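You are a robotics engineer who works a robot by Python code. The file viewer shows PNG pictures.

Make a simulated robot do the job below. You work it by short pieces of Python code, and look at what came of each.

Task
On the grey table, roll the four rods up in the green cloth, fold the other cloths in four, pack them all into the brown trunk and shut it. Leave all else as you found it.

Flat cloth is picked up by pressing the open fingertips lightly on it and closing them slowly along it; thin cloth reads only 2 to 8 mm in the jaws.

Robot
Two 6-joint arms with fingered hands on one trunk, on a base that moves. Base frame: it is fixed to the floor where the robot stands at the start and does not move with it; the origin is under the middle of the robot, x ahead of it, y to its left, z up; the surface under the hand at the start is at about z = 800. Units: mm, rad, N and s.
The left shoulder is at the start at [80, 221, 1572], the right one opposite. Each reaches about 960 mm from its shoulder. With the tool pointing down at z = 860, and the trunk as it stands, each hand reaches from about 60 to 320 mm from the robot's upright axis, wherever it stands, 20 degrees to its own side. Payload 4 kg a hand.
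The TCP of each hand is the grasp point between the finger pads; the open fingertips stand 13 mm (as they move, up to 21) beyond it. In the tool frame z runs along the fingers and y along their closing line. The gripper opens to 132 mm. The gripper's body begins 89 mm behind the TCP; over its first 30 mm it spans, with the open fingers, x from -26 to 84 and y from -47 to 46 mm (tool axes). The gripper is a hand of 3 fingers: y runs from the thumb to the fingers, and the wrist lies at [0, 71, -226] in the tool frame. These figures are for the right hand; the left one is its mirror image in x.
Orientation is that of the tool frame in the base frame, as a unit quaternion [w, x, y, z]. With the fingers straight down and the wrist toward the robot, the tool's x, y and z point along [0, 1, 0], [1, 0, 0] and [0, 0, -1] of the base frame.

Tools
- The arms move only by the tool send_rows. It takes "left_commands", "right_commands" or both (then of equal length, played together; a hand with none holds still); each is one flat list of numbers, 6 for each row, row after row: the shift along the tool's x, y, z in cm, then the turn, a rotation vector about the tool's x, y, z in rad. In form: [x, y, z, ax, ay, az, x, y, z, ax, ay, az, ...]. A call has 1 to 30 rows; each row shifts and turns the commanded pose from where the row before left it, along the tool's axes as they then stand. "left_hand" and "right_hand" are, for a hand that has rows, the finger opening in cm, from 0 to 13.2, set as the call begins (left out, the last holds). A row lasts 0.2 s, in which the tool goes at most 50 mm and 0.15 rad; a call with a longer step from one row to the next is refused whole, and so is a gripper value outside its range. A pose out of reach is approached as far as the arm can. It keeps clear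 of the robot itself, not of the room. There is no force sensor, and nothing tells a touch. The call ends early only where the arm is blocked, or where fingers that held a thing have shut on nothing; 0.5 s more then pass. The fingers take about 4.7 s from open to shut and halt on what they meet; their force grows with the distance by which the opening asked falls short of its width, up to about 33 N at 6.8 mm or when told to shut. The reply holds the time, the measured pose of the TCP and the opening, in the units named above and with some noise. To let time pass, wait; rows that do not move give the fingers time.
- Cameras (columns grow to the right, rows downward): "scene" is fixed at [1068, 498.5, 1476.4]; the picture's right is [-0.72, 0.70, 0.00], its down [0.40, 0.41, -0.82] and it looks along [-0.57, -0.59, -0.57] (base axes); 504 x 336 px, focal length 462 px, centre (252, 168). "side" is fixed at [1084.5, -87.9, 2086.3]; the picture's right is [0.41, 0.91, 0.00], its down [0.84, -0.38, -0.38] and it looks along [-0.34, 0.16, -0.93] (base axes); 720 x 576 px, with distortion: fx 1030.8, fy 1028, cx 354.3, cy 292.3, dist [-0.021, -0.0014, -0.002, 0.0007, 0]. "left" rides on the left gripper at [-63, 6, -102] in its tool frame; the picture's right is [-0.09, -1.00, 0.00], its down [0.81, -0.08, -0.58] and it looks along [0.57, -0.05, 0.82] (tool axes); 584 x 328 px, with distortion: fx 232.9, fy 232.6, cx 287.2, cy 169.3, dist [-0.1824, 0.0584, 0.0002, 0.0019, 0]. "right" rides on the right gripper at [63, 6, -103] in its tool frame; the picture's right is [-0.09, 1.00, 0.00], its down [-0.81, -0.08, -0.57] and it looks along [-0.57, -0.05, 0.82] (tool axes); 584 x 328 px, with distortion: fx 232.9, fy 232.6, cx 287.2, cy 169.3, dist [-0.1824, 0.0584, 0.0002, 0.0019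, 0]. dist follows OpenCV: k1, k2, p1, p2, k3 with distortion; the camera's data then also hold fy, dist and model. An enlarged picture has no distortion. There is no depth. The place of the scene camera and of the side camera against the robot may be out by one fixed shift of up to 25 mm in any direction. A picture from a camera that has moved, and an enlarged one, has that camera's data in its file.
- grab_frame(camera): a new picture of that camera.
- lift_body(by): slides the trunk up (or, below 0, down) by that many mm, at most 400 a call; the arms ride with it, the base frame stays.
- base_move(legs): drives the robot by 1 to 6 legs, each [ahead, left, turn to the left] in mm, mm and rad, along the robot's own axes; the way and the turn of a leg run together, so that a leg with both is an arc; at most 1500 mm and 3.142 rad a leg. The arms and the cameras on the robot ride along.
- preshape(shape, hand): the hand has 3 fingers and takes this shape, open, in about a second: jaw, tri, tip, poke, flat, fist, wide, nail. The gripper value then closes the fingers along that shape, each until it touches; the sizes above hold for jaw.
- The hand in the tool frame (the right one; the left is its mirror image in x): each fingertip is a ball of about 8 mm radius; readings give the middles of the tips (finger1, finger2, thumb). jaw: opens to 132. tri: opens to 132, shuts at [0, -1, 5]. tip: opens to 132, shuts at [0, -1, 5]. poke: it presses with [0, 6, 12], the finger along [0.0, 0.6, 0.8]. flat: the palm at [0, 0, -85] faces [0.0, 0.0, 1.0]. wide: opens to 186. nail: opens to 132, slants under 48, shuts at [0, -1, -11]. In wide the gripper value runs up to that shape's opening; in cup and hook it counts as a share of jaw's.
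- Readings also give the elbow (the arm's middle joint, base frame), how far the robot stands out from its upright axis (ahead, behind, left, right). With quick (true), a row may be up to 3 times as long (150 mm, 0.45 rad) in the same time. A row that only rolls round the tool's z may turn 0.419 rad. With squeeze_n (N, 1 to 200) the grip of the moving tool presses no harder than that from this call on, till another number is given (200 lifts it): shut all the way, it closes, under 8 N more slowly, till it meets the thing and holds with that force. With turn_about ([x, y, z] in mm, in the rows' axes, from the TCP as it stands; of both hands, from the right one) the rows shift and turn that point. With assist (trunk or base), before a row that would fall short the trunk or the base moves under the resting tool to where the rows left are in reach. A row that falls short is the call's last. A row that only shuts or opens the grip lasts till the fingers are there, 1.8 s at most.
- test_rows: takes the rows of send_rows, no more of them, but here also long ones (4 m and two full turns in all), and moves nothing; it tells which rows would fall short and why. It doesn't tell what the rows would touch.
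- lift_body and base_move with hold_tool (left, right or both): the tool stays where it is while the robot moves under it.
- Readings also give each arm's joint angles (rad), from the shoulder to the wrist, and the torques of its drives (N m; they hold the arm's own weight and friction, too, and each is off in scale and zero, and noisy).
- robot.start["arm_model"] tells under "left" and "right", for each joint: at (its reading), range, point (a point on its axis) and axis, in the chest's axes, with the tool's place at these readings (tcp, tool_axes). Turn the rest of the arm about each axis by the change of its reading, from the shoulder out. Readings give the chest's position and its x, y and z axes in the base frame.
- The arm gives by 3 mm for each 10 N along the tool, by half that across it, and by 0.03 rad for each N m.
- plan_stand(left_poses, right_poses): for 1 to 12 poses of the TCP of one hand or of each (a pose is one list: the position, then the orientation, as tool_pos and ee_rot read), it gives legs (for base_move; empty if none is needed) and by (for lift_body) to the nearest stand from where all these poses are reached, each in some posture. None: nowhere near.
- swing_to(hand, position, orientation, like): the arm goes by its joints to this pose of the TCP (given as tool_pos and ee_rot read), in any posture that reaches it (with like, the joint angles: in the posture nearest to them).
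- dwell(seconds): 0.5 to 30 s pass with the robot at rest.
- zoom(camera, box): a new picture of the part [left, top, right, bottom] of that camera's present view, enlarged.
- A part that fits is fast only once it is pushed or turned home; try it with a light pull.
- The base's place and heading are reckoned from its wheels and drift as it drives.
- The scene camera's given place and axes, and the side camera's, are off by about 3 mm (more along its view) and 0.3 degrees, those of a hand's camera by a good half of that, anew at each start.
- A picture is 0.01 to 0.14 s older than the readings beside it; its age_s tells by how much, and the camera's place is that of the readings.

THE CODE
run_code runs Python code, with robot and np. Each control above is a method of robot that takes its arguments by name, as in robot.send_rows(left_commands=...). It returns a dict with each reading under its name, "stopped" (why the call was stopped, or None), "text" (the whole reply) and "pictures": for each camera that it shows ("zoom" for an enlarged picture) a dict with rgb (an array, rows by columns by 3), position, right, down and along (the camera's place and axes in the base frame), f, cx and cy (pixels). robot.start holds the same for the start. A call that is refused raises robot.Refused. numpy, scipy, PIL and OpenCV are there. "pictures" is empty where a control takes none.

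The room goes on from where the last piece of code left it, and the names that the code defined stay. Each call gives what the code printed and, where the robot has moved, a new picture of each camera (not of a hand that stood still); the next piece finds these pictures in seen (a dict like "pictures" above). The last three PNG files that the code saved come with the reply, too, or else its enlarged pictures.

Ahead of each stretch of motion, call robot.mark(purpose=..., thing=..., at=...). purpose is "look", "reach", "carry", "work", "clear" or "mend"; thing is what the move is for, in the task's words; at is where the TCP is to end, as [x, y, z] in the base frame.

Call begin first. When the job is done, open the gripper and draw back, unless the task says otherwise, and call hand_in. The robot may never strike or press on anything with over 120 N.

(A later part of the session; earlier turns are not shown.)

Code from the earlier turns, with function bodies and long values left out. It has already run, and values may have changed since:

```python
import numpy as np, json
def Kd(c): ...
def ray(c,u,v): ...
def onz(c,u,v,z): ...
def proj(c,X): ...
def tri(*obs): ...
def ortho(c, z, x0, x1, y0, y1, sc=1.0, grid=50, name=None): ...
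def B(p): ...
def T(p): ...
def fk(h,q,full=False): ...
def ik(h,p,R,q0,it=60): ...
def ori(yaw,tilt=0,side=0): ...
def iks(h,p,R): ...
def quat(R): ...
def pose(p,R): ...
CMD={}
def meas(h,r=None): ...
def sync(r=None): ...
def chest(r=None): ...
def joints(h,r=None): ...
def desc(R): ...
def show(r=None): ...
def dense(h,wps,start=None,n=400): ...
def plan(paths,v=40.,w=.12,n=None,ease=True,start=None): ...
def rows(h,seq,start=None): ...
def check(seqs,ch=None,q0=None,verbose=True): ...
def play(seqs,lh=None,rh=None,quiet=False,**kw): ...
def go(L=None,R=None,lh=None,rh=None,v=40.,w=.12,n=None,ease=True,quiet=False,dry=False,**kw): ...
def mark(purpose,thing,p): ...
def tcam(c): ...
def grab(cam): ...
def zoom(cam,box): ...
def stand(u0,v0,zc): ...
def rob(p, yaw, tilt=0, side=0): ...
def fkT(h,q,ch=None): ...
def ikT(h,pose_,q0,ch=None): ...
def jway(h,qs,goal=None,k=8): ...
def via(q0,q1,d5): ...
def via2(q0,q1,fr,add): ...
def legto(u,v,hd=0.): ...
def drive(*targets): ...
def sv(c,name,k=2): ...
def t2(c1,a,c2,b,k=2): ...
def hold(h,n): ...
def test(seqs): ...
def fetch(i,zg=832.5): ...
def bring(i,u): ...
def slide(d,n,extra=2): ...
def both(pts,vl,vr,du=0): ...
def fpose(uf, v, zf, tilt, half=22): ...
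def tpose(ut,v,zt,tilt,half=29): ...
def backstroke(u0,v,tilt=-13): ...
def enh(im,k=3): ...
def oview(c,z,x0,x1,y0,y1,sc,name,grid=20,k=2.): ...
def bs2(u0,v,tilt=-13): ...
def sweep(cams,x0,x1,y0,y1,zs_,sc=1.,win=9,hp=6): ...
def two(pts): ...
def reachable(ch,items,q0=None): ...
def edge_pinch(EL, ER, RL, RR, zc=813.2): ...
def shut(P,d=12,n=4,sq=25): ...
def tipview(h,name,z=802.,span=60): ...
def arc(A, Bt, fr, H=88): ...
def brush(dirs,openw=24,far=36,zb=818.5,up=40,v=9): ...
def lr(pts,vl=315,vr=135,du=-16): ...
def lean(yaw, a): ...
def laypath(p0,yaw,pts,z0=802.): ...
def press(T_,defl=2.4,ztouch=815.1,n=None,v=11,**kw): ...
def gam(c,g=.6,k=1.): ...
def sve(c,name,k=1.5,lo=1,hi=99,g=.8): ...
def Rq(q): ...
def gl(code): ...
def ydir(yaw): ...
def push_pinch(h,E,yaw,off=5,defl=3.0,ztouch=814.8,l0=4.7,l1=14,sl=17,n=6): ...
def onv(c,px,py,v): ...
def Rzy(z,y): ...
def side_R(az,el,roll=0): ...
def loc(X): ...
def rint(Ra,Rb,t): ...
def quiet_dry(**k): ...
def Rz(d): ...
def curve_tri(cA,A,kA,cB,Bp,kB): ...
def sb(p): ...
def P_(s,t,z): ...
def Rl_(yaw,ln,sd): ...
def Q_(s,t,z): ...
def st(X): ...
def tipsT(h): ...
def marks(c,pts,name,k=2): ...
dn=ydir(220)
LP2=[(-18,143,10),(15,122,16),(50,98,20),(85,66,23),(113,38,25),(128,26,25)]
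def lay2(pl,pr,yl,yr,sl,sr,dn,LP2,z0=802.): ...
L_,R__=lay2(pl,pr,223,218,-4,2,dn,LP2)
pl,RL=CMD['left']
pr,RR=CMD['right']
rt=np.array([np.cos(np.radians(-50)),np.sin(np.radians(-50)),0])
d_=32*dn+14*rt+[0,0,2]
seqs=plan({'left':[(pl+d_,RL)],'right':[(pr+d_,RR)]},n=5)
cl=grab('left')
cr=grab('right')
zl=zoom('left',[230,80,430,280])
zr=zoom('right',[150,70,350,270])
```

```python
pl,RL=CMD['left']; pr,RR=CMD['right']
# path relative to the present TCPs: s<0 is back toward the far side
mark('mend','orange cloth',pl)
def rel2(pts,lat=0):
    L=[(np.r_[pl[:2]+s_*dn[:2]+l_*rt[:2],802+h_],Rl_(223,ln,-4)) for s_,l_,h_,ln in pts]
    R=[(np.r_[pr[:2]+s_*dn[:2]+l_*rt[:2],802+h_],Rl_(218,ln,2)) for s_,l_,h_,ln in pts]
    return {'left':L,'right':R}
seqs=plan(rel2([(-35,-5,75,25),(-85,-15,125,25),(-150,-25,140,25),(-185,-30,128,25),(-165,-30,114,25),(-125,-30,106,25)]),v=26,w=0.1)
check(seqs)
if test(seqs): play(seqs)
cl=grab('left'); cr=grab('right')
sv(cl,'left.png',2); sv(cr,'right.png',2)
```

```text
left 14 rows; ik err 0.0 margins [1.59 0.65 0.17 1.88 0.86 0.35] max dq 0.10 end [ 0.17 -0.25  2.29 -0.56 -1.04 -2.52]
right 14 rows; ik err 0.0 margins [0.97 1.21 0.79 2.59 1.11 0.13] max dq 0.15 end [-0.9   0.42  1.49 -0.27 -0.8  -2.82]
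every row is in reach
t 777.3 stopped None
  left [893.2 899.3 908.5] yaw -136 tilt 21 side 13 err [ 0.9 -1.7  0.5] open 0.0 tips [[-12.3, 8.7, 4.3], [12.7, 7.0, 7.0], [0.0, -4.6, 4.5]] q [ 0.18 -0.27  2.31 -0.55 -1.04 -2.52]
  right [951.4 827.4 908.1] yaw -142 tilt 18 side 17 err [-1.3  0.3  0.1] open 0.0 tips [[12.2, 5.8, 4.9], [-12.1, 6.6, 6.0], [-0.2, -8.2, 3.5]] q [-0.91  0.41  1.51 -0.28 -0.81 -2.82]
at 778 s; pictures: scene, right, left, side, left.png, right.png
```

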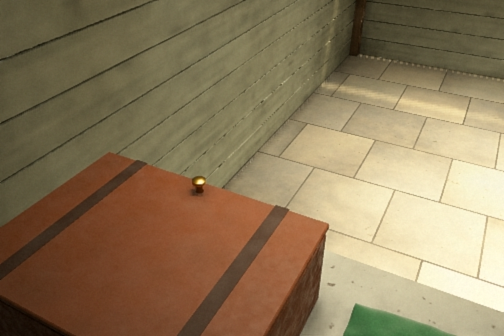

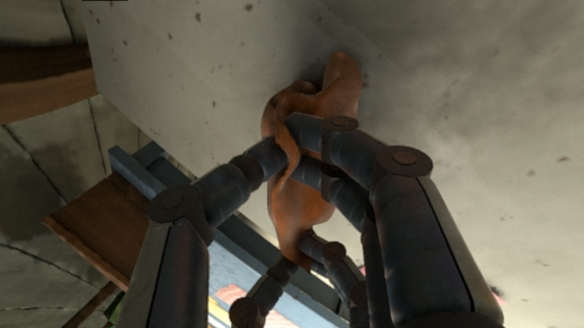

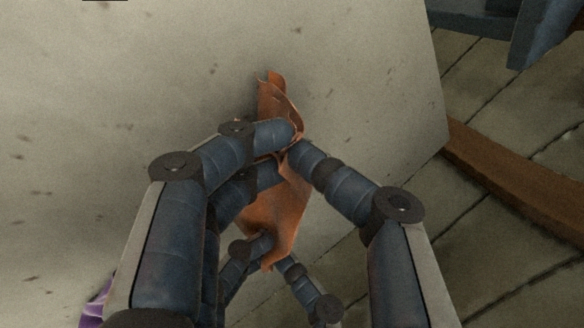

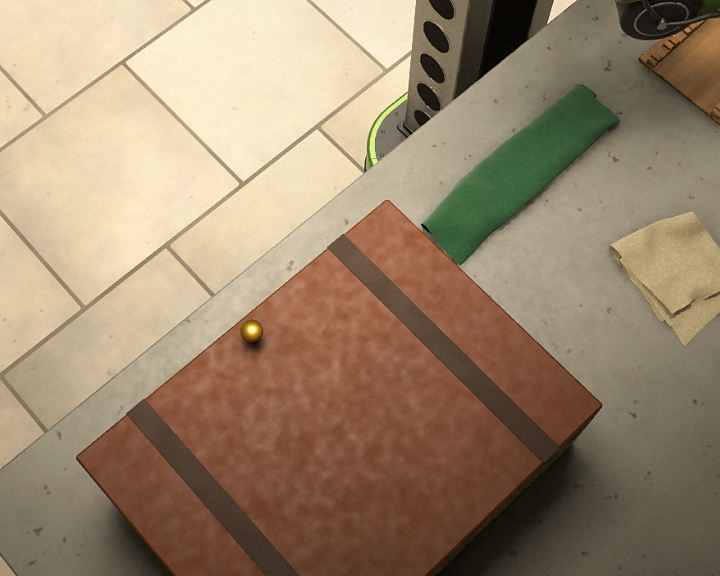

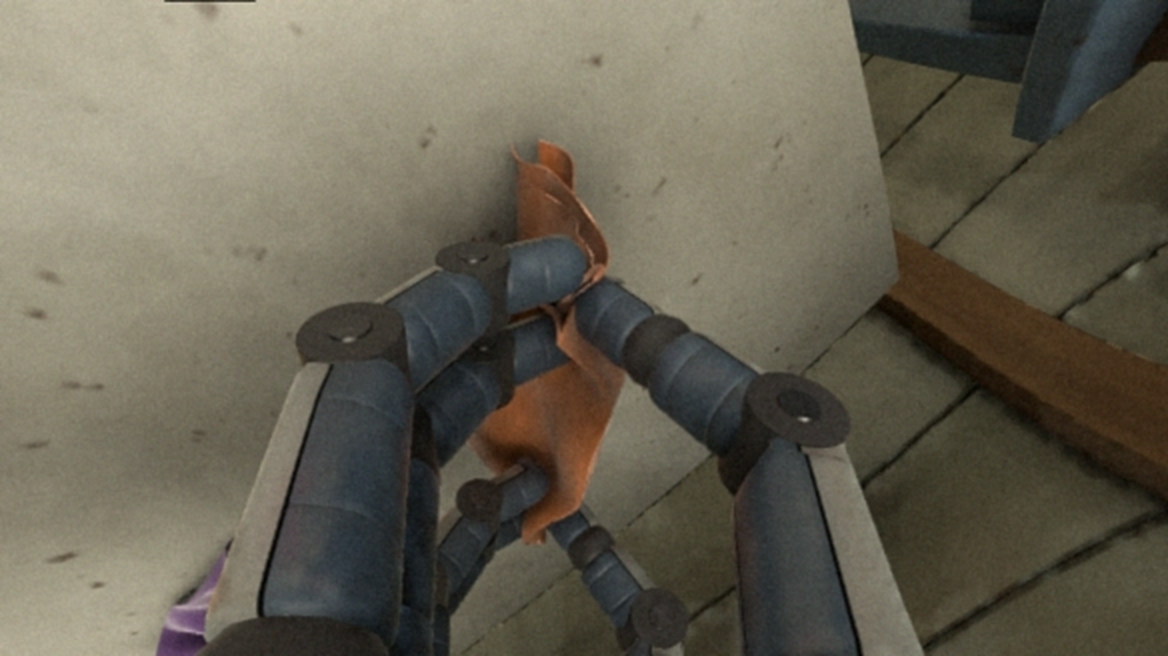

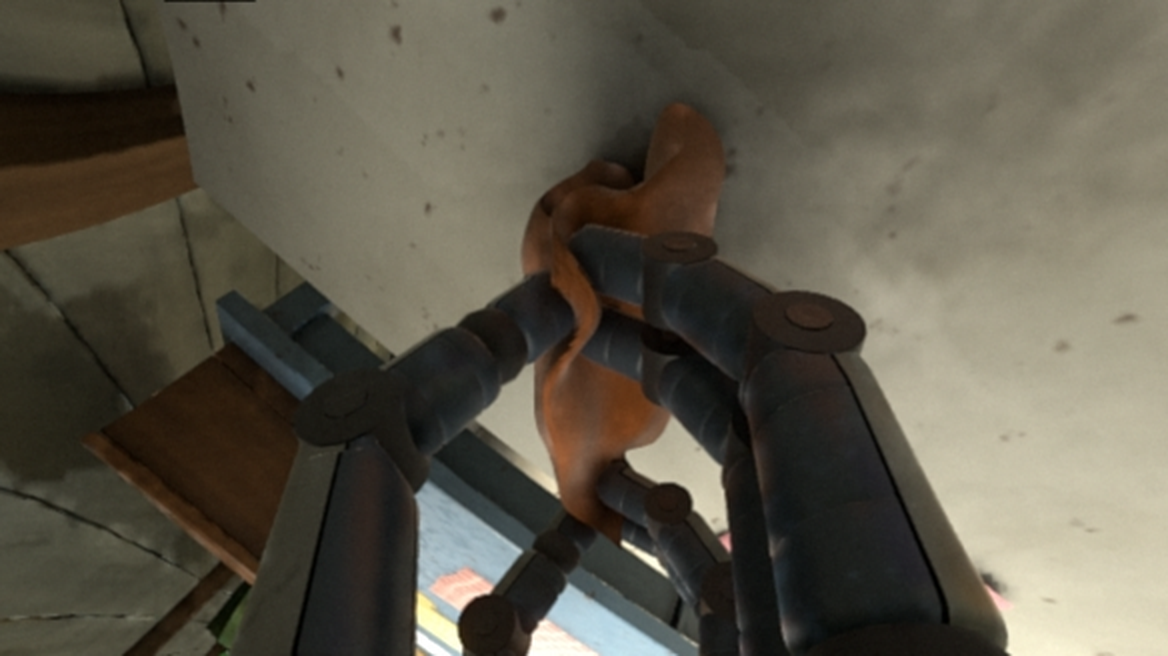

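```python
def relp(X,h='right'):
    p=meas(h)[0]; d_=np.array(X)-p; return np.round([d_@dn,d_@rt,X[2]])
for z in (804,815):
  for px in [(513,148),(542,140),(520,235)]:
    X=onz(cl,px[0]/2,px[1]/2,z); print(px,relp(X,'left'))
  for px in [(680,105),(600,165),(720,160),(665,420)]:
    X=onz(cr,px[0]/2,px[1]/2,z); print('R',px,relp(X))
zl=zoom('left',[210,50,350,190]); sve(zl,'zl.png',1.6)
zr=zoom('right',[240,30,380,170]); sve(zr,'zr.png',1.6)
```

```text
(513, 148) [-17. -11. 804.]
(542, 140) [-30. -14. 804.]
(520, 235) [-24.  31. 804.]
R (680, 105) [  4.  32. 804.]
R (600, 165) [-33.   7. 804.]
R (720, 160) [ 20.  10. 804.]
R (665, 420) [  -6. -148.  804.]
(513, 148) [-13. -14. 815.]
(542, 140) [-25. -18. 815.]
(520, 235) [-20.  25. 815.]
R (680, 105) [  7.  33. 815.]
R (600, 165) [-28.  10. 815.]
R (720, 160) [ 22.  13. 815.]
R (665, 420) [  -3. -136.  815.]
at 778 s; pictures: zl.png, zr.png
```

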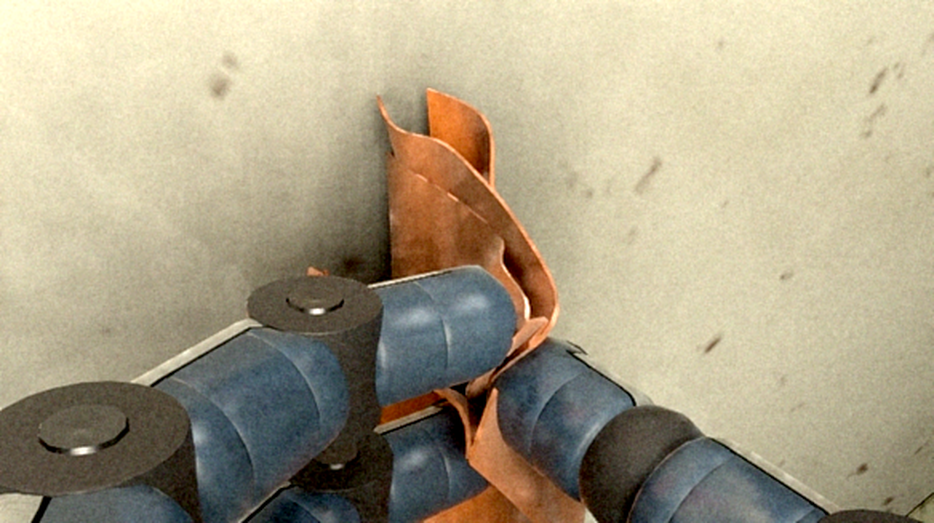

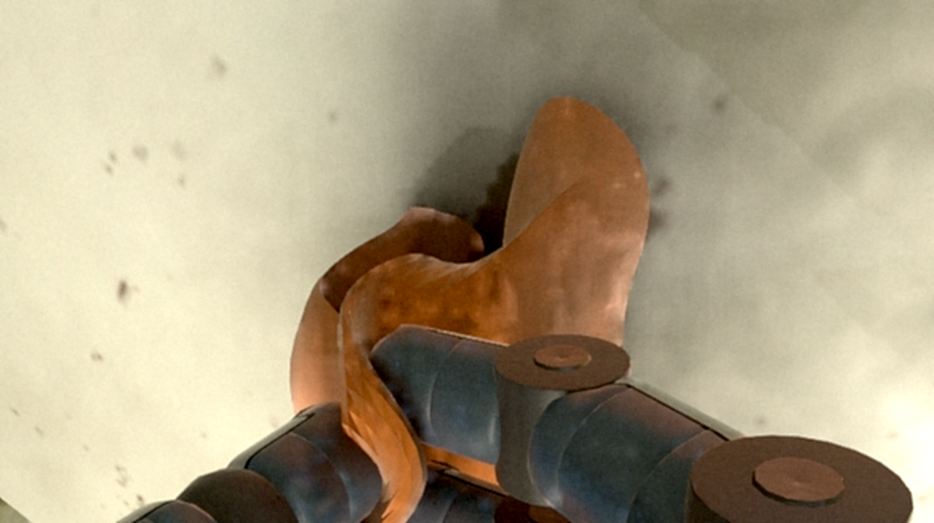

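```python
seqs=plan(rel2([(-70,-30,86,25)]),n=6,ease=False)
check(seqs)
if test(seqs): play(seqs)
cl=grab('left'); cr=grab('right')
sv(cl,'left.png',2); sv(cr,'right.png',2)
```

```text
left 6 rows; ik err 0.0 margins [1.71 0.74 0.22 2.16 0.97 0.51] max dq 0.03 end [ 0.04 -0.41  2.35 -0.7  -1.03 -2.34]
right 6 rows; ik err 0.0 margins [0.95 1.41 0.91 2.57 1.19 0.18] max dq 0.03 end [-0.92  0.26  1.66 -0.29 -0.82 -2.8 ]
every row is in reach
t 779.7 stopped None
  left [852.  864.1 888.4] yaw -136 tilt 21 side 13 err [ 1.9 -1.5  0.4] open 0.0 tips [[-12.3, 8.7, 4.3], [12.7, 7.0, 7.0], [0.0, -4.6, 4.5]] q [ 0.05 -0.42  2.36 -0.7  -1.02 -2.34]
  right [909.6 791.9 887.9] yaw -142 tilt 18 side 17 err [-1.   0.2 -0.1] open 0.0 tips [[12.2, 5.8, 4.9], [-12.1, 6.6, 6.0], [-0.2, -8.2, 3.5]] q [-0.93  0.25  1.67 -0.3  -0.83 -2.79]
at 780 s; pictures: scene, right, left, side, left.png, right.png
```

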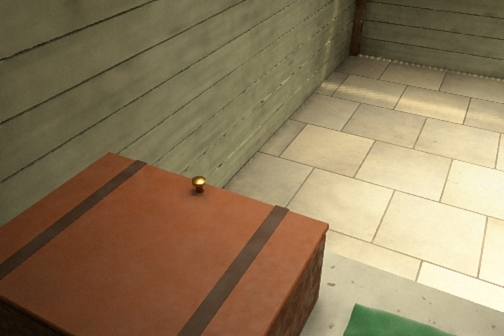

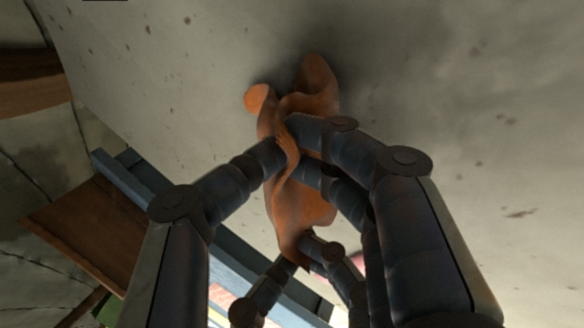

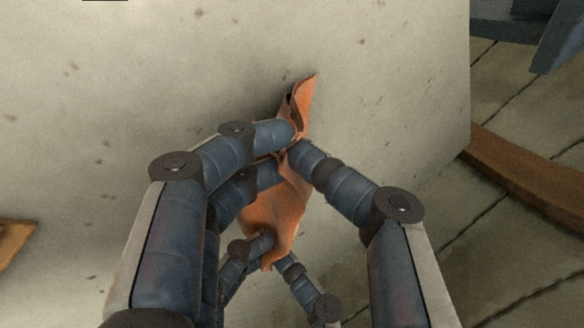

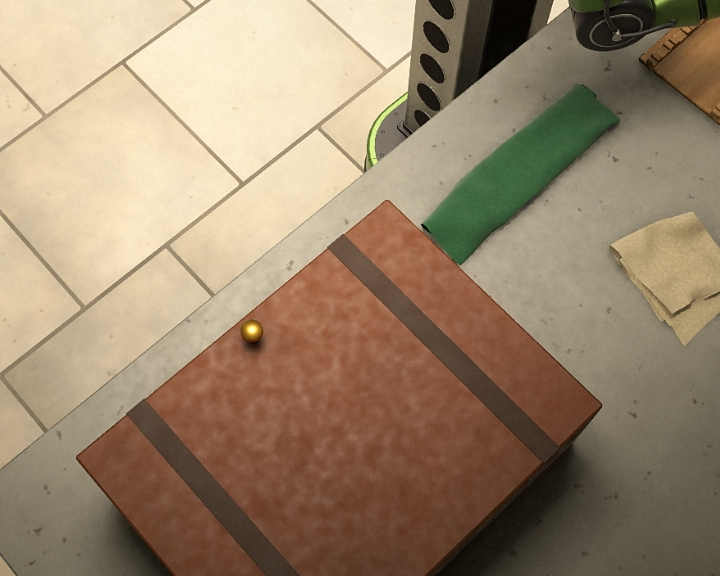

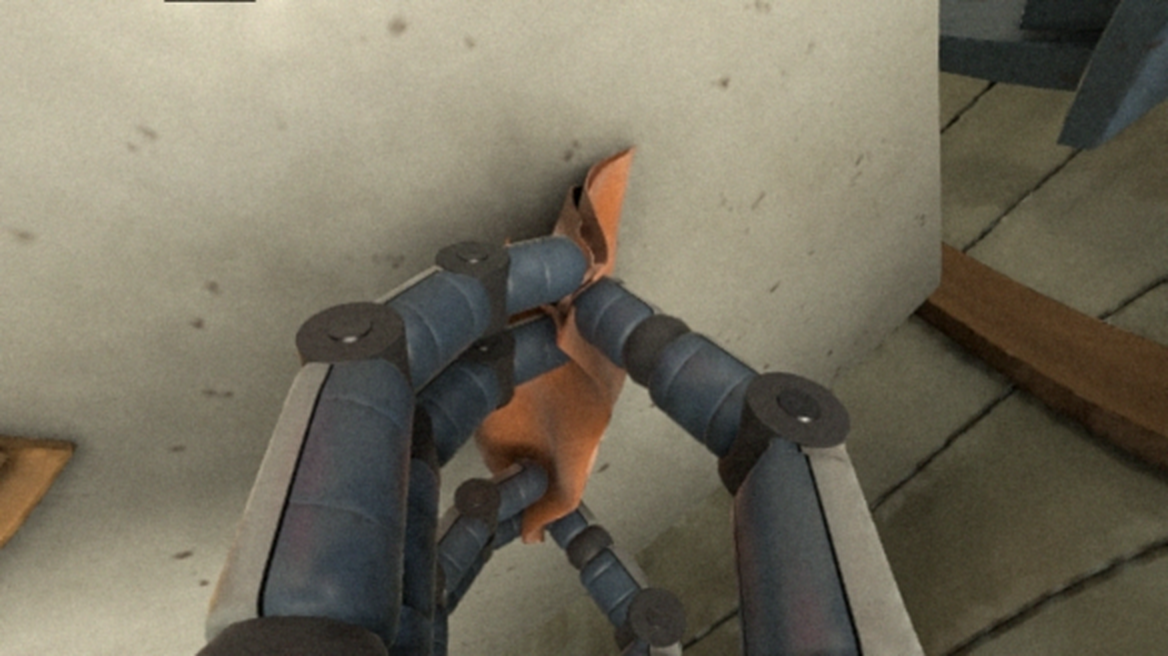

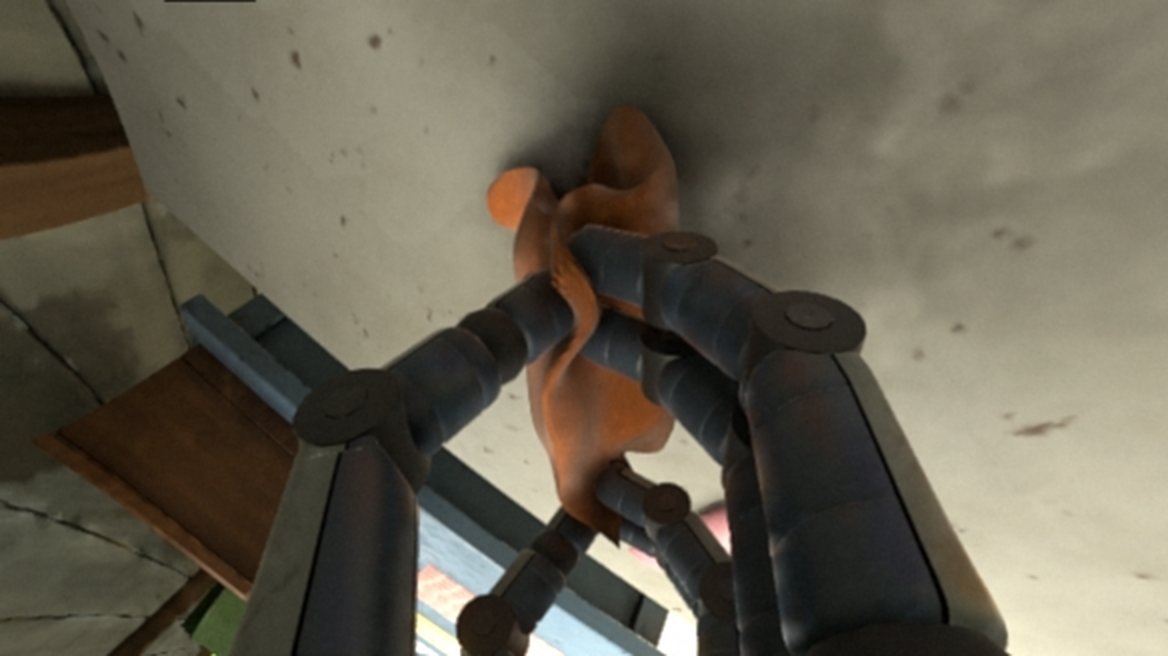

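```python
for ln in (58,50):
    seqs=plan(rel2([(-100,-30,106,40),(-115,-30,104,ln)]),v=20,w=0.09)
    check(seqs)
    if test(seqs):
        play(seqs); break
cl=grab('left'); cr=grab('right')
sv(cl,'left.png',2); sv(cr,'right.png',2)
```

```text
left 9 rows; ik err 0.0 margins [1.81 0.67 0.22 1.15 1.   0.68] max dq 0.18 end [-0.05 -0.48  2.11 -1.71 -0.78 -1.45]
right 9 rows; ik err 0.0 margins [0.93 1.32 0.91 1.12 1.22 0.21] max dq 0.36 end [-0.94  0.17  1.5  -1.74 -0.27 -1.4 ]
every row is in reach
t 782.4 stopped None
  left [885.8 891.9 906.2] yaw -134 tilt 41 side 32 err [ 1.2 -2.6  0.2] open 0.0 tips [[-12.3, 8.7, 4.3], [12.6, 6.5, 4.5], [0.0, -4.6, 4.5]] q [-0.06 -0.49  2.12 -1.71 -0.78 -1.46]
  right [943.6 821.  905.5] yaw -144 tilt 40 side 33 err [-1.5  0.4 -0.5] open 0.0 tips [[12.2, 5.8, 4.9], [-12.1, 6.6, 6.0], [-0.2, -8.2, 3.5]] q [-0.95  0.16  1.51 -1.71 -0.28 -1.44]
at 782 s; pictures: scene, right, left, side, left.png, right.png
```

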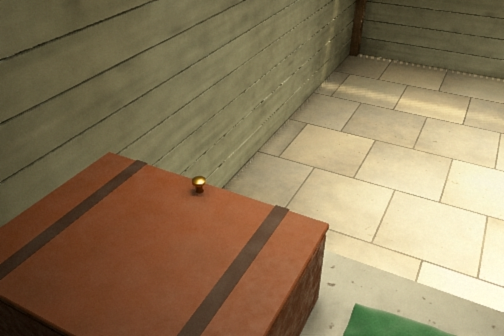

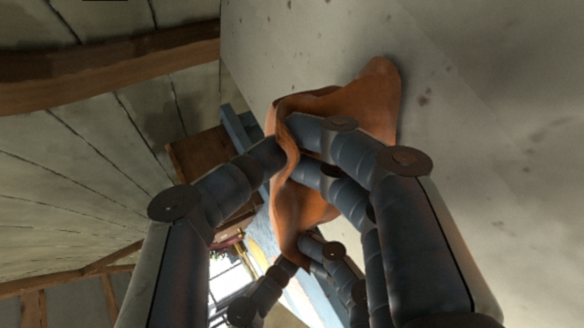

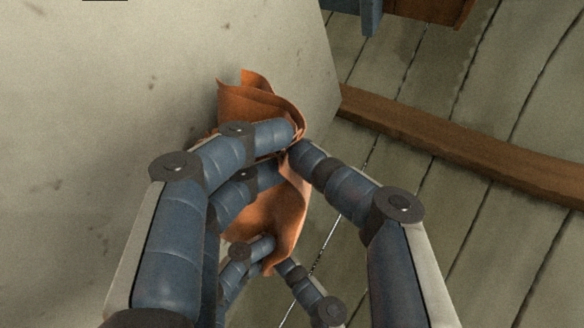

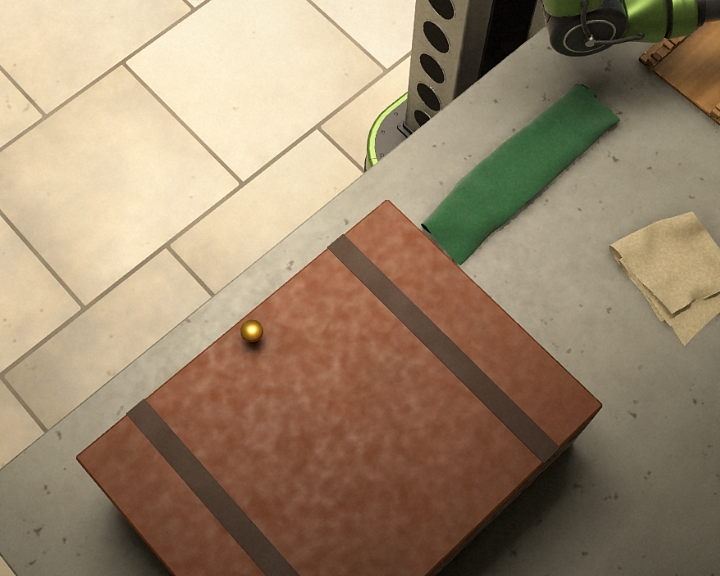

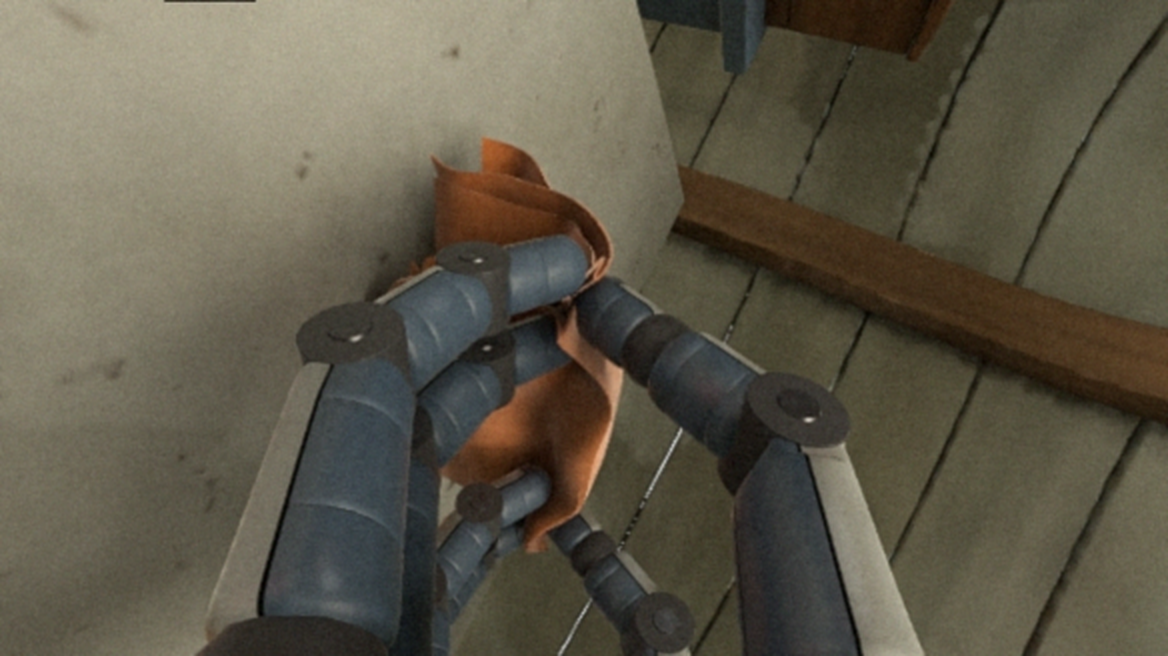

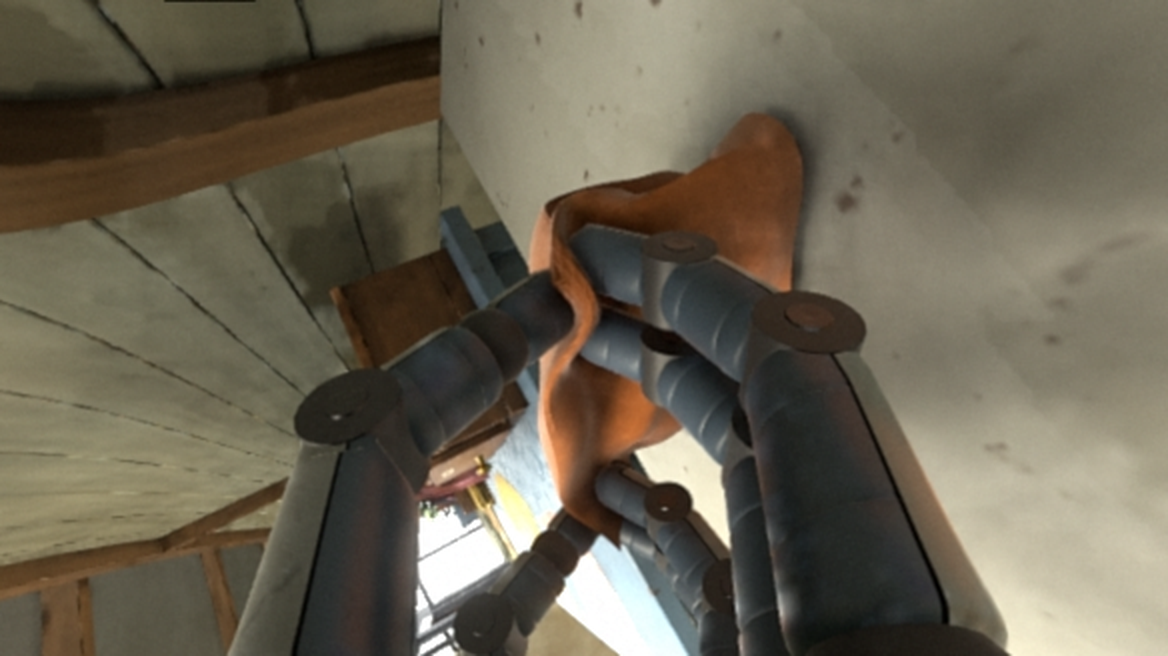

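```python
for z in (806,820):
  for px in [(432,156),(484,138),(415,265)]:
    X=onz(cl,px[0]/2,px[1]/2,z); print(px,relp(X,'left'))
  for px in [(760,115),(680,172),(800,200),(795,290),(680,428)]:
    X=onz(cr,px[0]/2,px[1]/2,z); print('R',px,relp(X))
zl=zoom('left',[170,50,330,210]); sve(zl,'zl.png',1.6)
zr=zoom('right',[260,30,420,190]); sve(zr,'zr.png',1.6)
```

```text
(432, 156) [-45. -10. 806.]
(484, 138) [-77. -13. 806.]
(415, 265) [-34.  38. 806.]
R (760, 115) [-22.  30. 806.]
R (680, 172) [-65.   1. 806.]
R (800, 200) [ -2.   3. 806.]
R (795, 290) [  1. -34. 806.]
R (680, 428) [ -65. -165.  806.]
(432, 156) [-32. -15. 820.]
(484, 138) [-61. -18. 820.]
(415, 265) [-22.  28. 820.]
R (760, 115) [-12.  33. 820.]
R (680, 172) [-50.   7. 820.]
R (800, 200) [  7.   8. 820.]
R (795, 290) [  9. -25. 820.]
R (680, 428) [ -50. -143.  820.]
at 782 s; pictures: zl.png, zr.png
```

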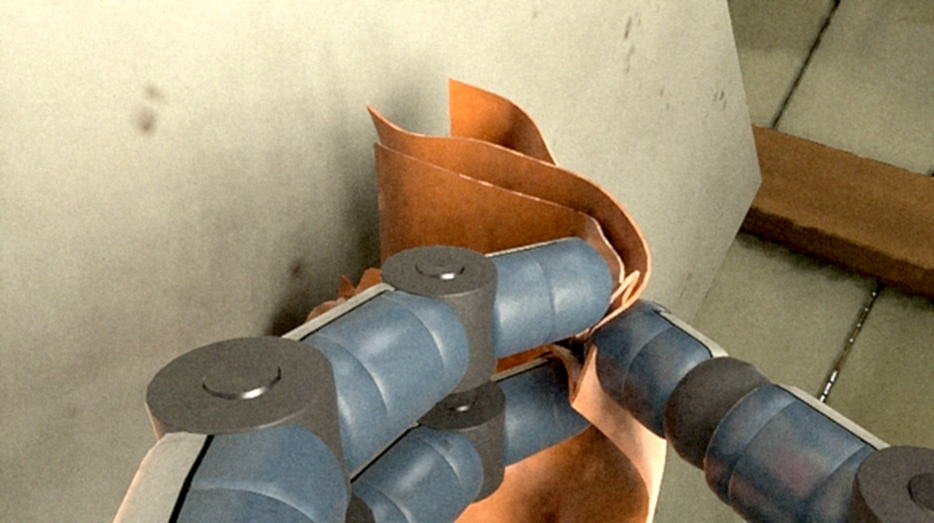

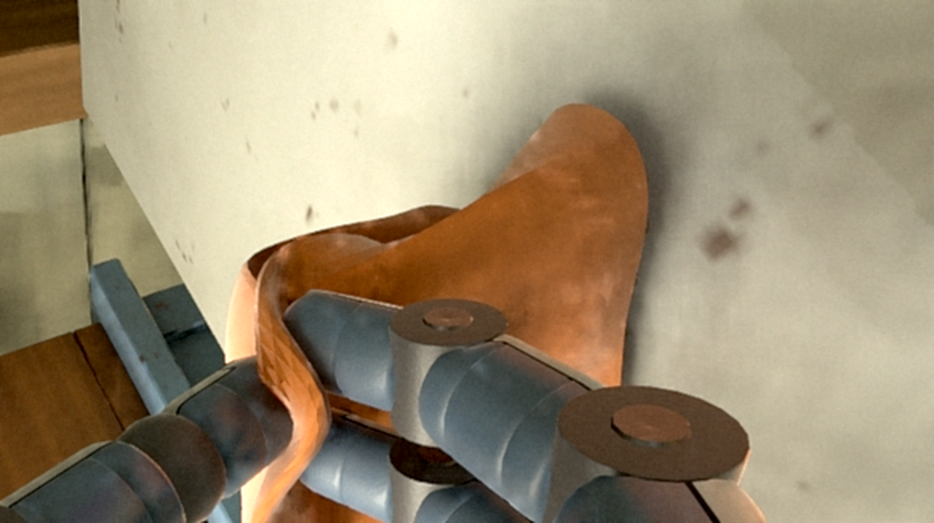

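```python
mark('work','orange cloth',np.r_[pl[:2]-35*dn[:2],830])
seqs=plan(rel2([(-85,-30,84,58),(-60,-28,58,55),(-38,-25,30,50)]),v=14,w=0.09)
check(seqs)
if test(seqs): play(seqs)
cl=grab('left'); cr=grab('right')
sv(cl,'left.png',2); sv(cr,'right.png',2)
```

```text
left 10 rows; ik err 0.0 margins [1.52 0.58 0.46 1.1  0.94 1.56] max dq 0.05 end [-0.35 -0.57  2.03 -1.63 -1.07 -1.39]
right 10 rows; ik err 0.0 margins [0.9  1.15 0.99 1.02 1.71 1.44] max dq 0.09 end [-0.97 -0.    1.58 -1.55 -0.29 -1.56]
every row is in reach
t 784.9 stopped None
  left [830.4 839.  833. ] yaw -135 tilt 38 side 28 err [ 1.5 -2.3  1. ] open 0.0 tips [[-12.3, 8.7, 4.3], [12.6, 6.5, 4.5], [0.0, -4.6, 4.5]] q [-0.36 -0.58  2.04 -1.64 -1.08 -1.37]
  right [887.6 767.4 832.5] yaw -143 tilt 36 side 30 err [-1.7  0.1  0.5] open 0.0 tips [[12.2, 5.8, 4.9], [-12.1, 6.6, 6.0], [-0.2, -8.2, 3.5]] q [-0.98 -0.01  1.6  -1.54 -0.3  -1.57]
at 785 s; pictures: scene, right, left, side, left.png, right.png
```

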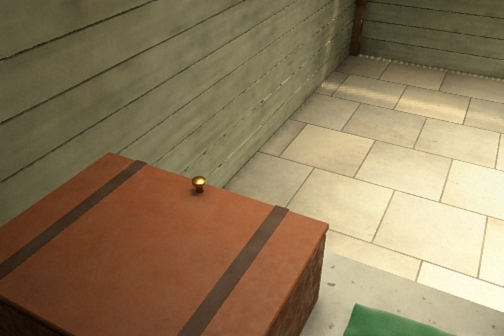

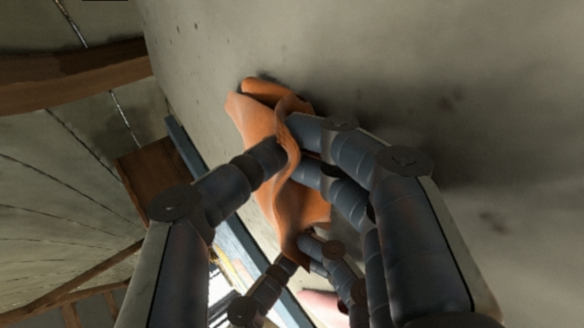

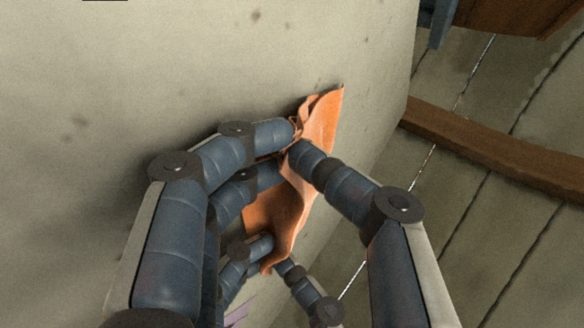

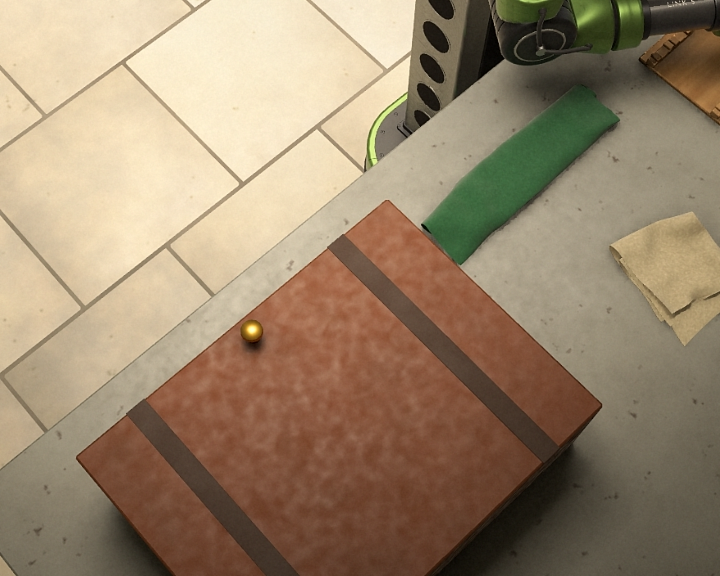

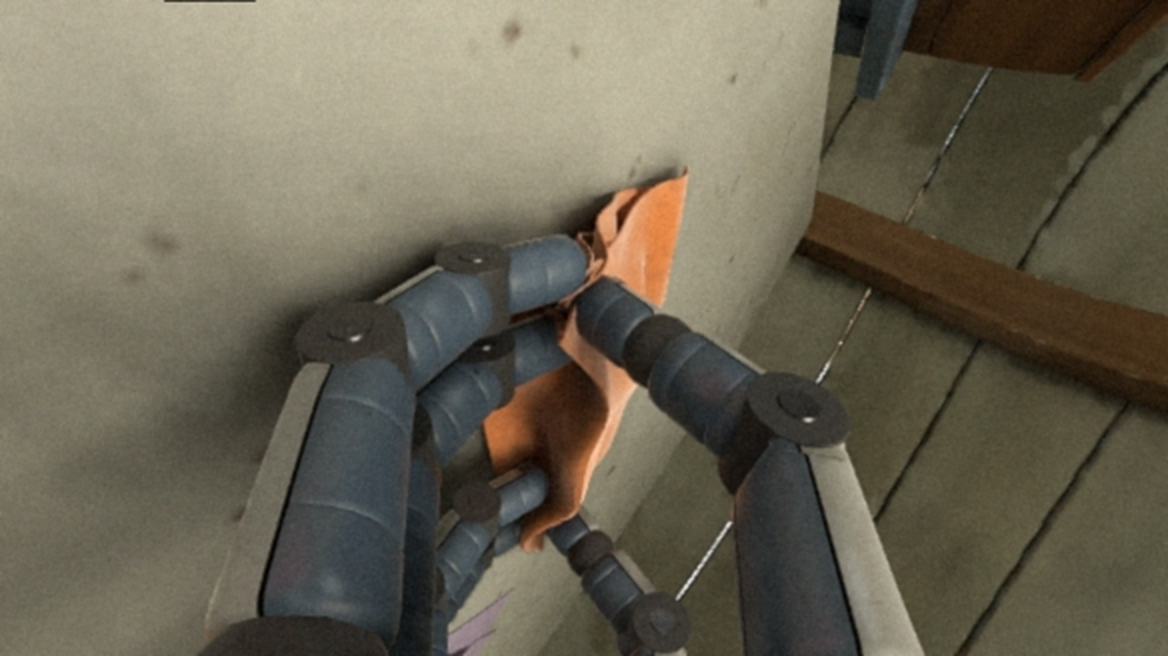

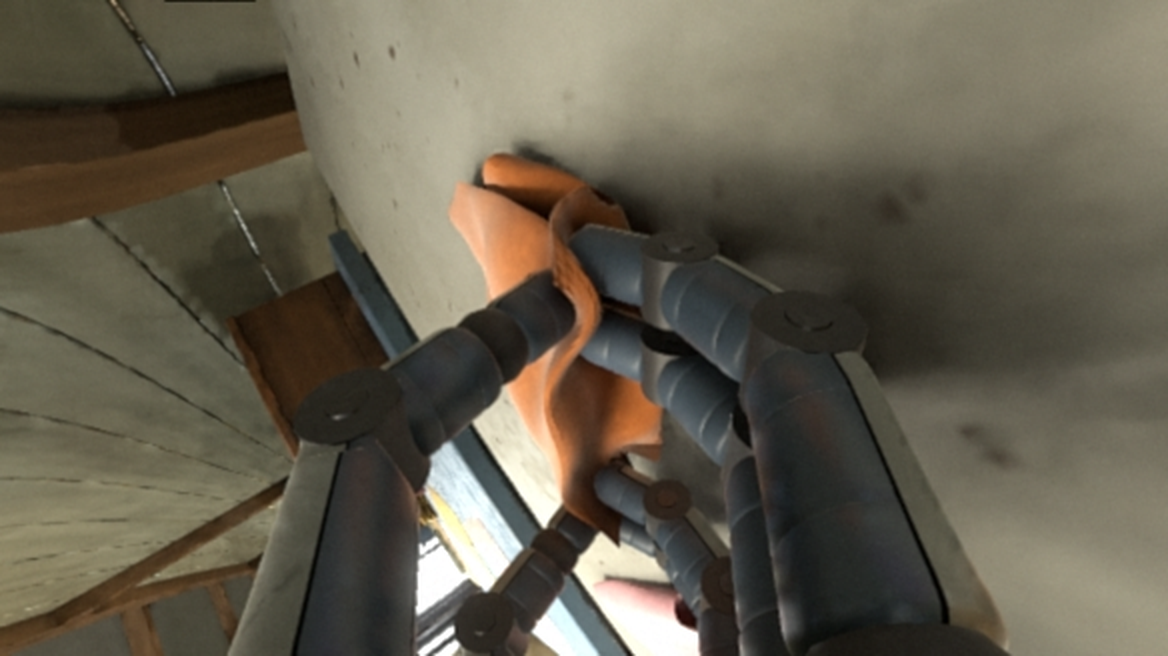

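```python
for z in (806,815,825):
  for px in [(686,170),(615,193),(485,425)]:
    X=onz(cl,px[0]/2,px[1]/2,z); print(px,relp(X,'left'))
  for px in [(490,158),(455,190),(660,455),(628,215)]:
    X=onz(cr,px[0]/2,px[1]/2,z); print('R',px,relp(X))
zl=zoom('left',[230,70,370,210]); sve(zl,'zl.png',1.6)
zr=zoom('right',[200,60,360,250]); sve(zr,'zr.png',1.6)
```

```text
(686, 170) [-104.  -17.  806.]
(615, 193) [-51. -15. 806.]
(485, 425) [  4.  63. 806.]
R (490, 158) [-75.  25. 806.]
R (455, 190) [-115.    6.  806.]
R (660, 455) [  5. -77. 806.]
R (628, 215) [ -4.  16. 806.]
(686, 170) [-83. -22. 815.]
(615, 193) [-37. -20. 815.]
(485, 425) [ 12.  49. 815.]
R (490, 158) [-59.  29. 815.]
R (455, 190) [-94.  12. 815.]
R (660, 455) [ 14. -62. 815.]
R (628, 215) [  5.  21. 815.]
(686, 170) [-61. -28. 825.]
(615, 193) [-20. -26. 825.]
(485, 425) [ 22.  33. 825.]
R (490, 158) [-40.  33. 825.]
R (455, 190) [-71.  19. 825.]
R (660, 455) [ 23. -46. 825.]
R (628, 215) [ 16.  27. 825.]
at 785 s; pictures: zl.png, zr.png
```

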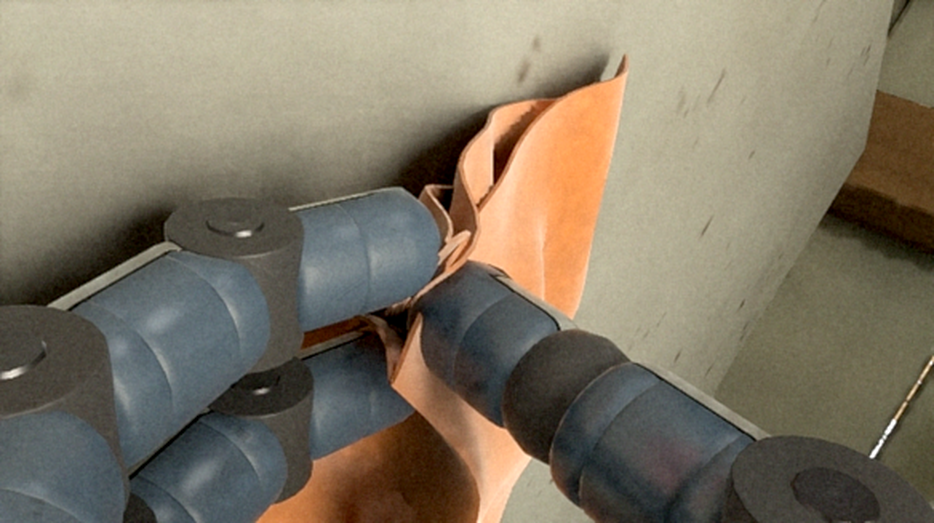

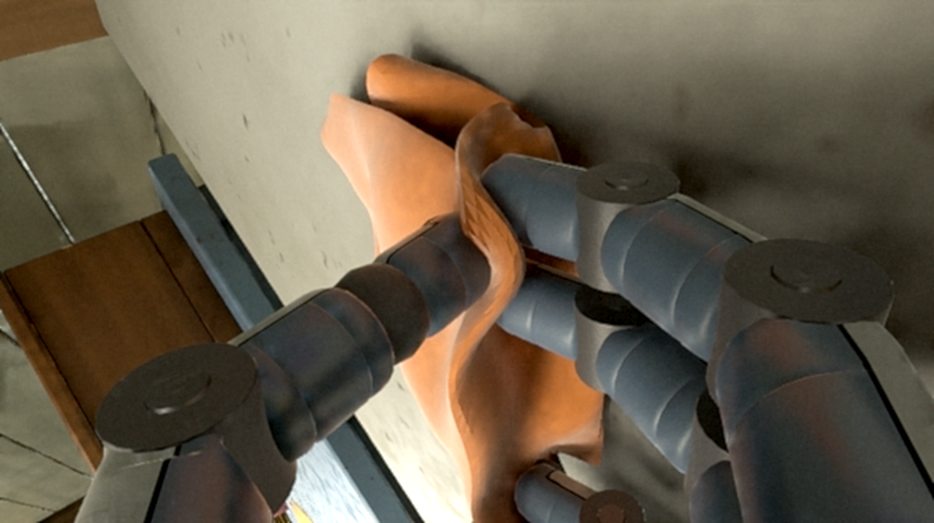

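```python
mark('clear','orange cloth',np.r_[pl[:2]-40*dn[:2],930])
seqs=plan(rel2([(-26,-25,32,50)]),n=5,ease=False)
play(seqs,lh=26,rh=26,quiet=True)
seqs=plan(rel2([(2,-25,38,48),(5,-25,80,35),(-50,-25,130,10)]),v=28,w=0.12)
check(seqs)
if test(seqs): play(seqs)
cl=grab('left'); cr=grab('right')
sv(cl,'left.png',2); sv(cr,'right.png',2)
```

```text
left 9 rows; ik err 0.0 margins [1.31 0.52 0.07 1.26 0.55 0.39] max dq 0.23 end [ 0.12 -0.23  2.46 -0.43 -1.46 -2.61]
right 9 rows; ik err 0.0 margins [0.87 1.05 0.64 1.41 0.77 0.09] max dq 0.51 end [-0.89  0.4   1.69 -0.16 -1.24 -2.91]
every row is in reach
t 788.6 stopped None
  left [837.7 847.5 932.1] yaw -137 tilt 10 side 4 err [-0.3 -1.4  0.1] open 26.5 tips [[-12.4, 21.3, 4.6], [11.9, 21.9, 4.8], [-0.3, -21.7, 4.3]] q [ 0.12 -0.25  2.48 -0.43 -1.46 -2.61]
  right [897.7 773.6 932.9] yaw -142 tilt 7 side 8 err [-0.8 -1.5  0.9] open 26.5 tips [[11.9, 21.6, 5.3], [-12.0, 22.1, 4.8], [-0.1, -22.0, 3.5]] q [-0.9   0.39  1.72 -0.17 -1.25 -2.91]
at 789 s; pictures: scene, right, left, side, left.png, right.png
```

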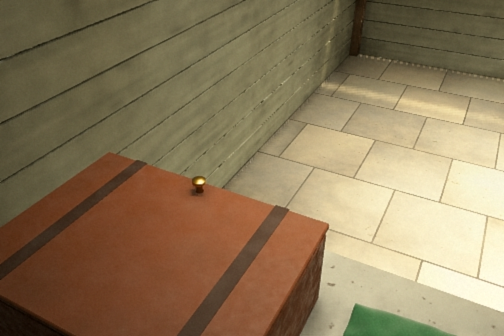

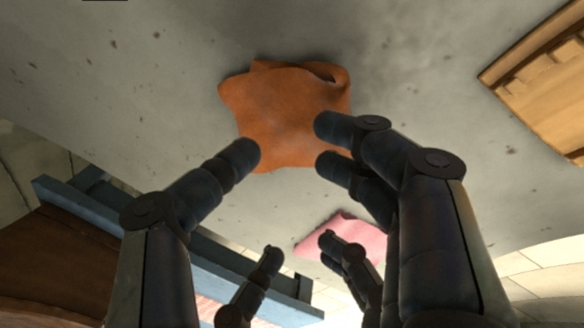

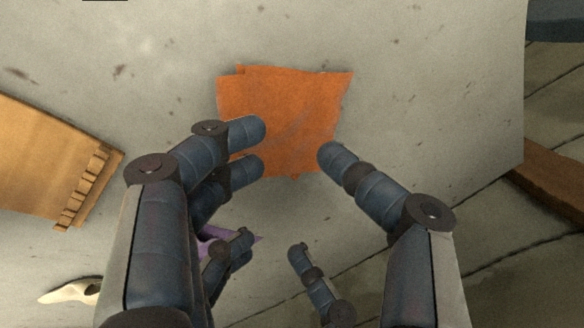

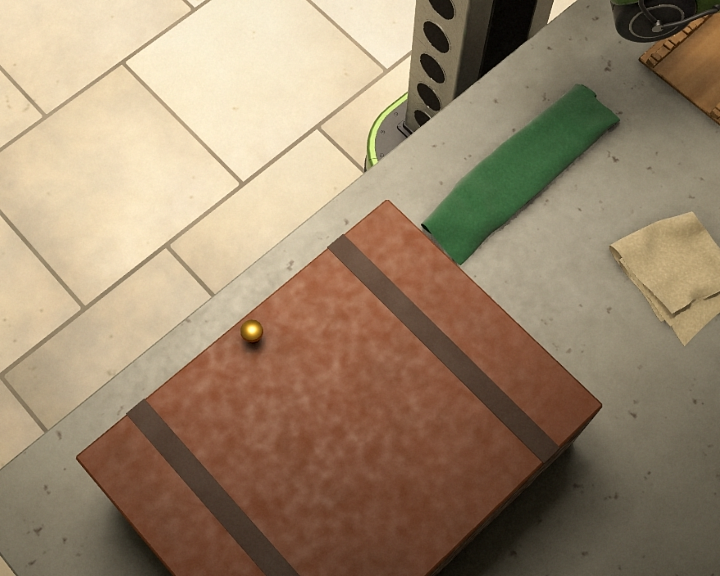

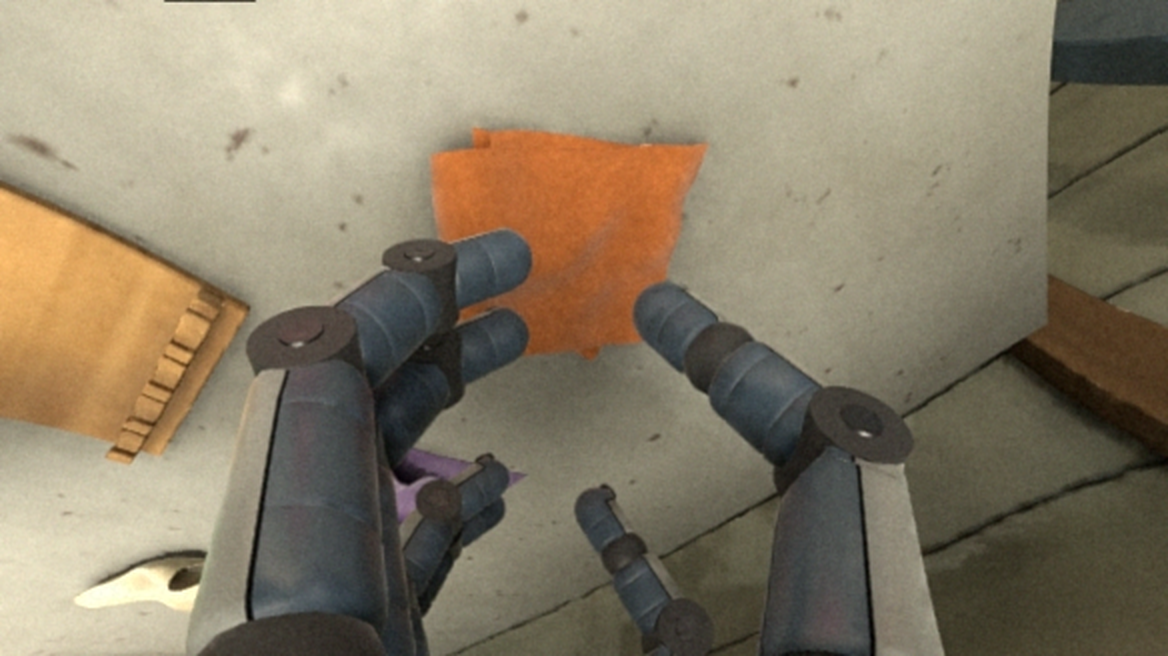

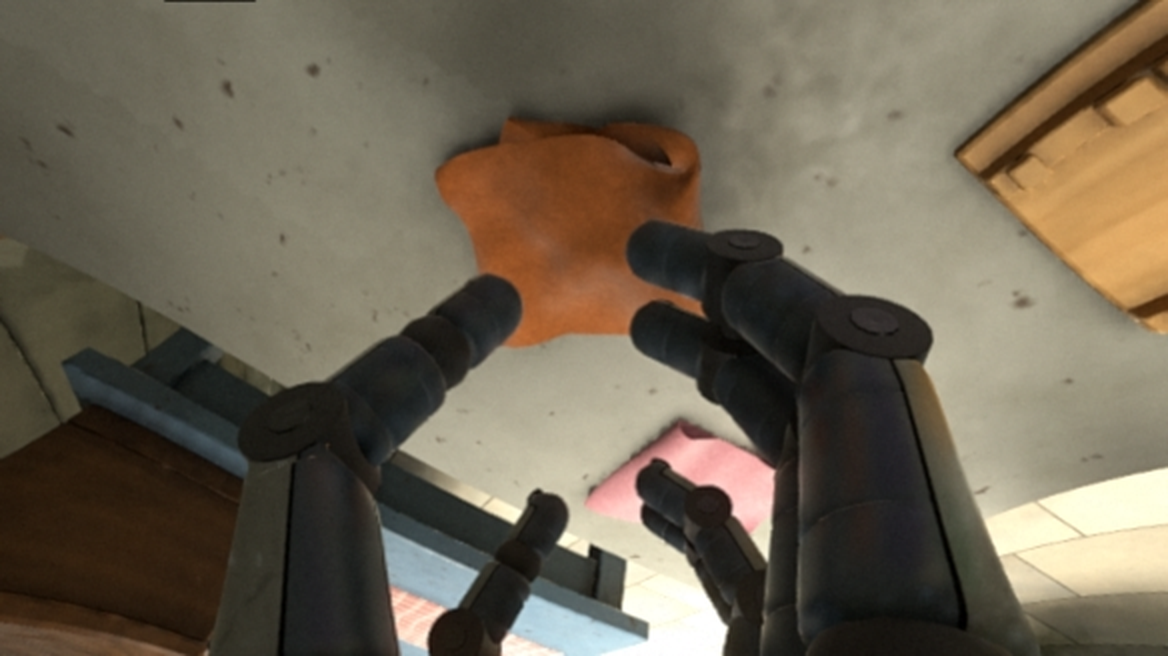

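```python
oview(cl,808,740,1020,690,970,2.8,'ol.png',grid=20)
oview(cr,808,740,1020,690,970,2.8,'or.png',grid=20)
zl=zoom('left',[200,40,380,190]); sve(zl,'zl.png',1.6)
```

```text
at 789 s; pictures: ol.png, or.png, zl.png
```

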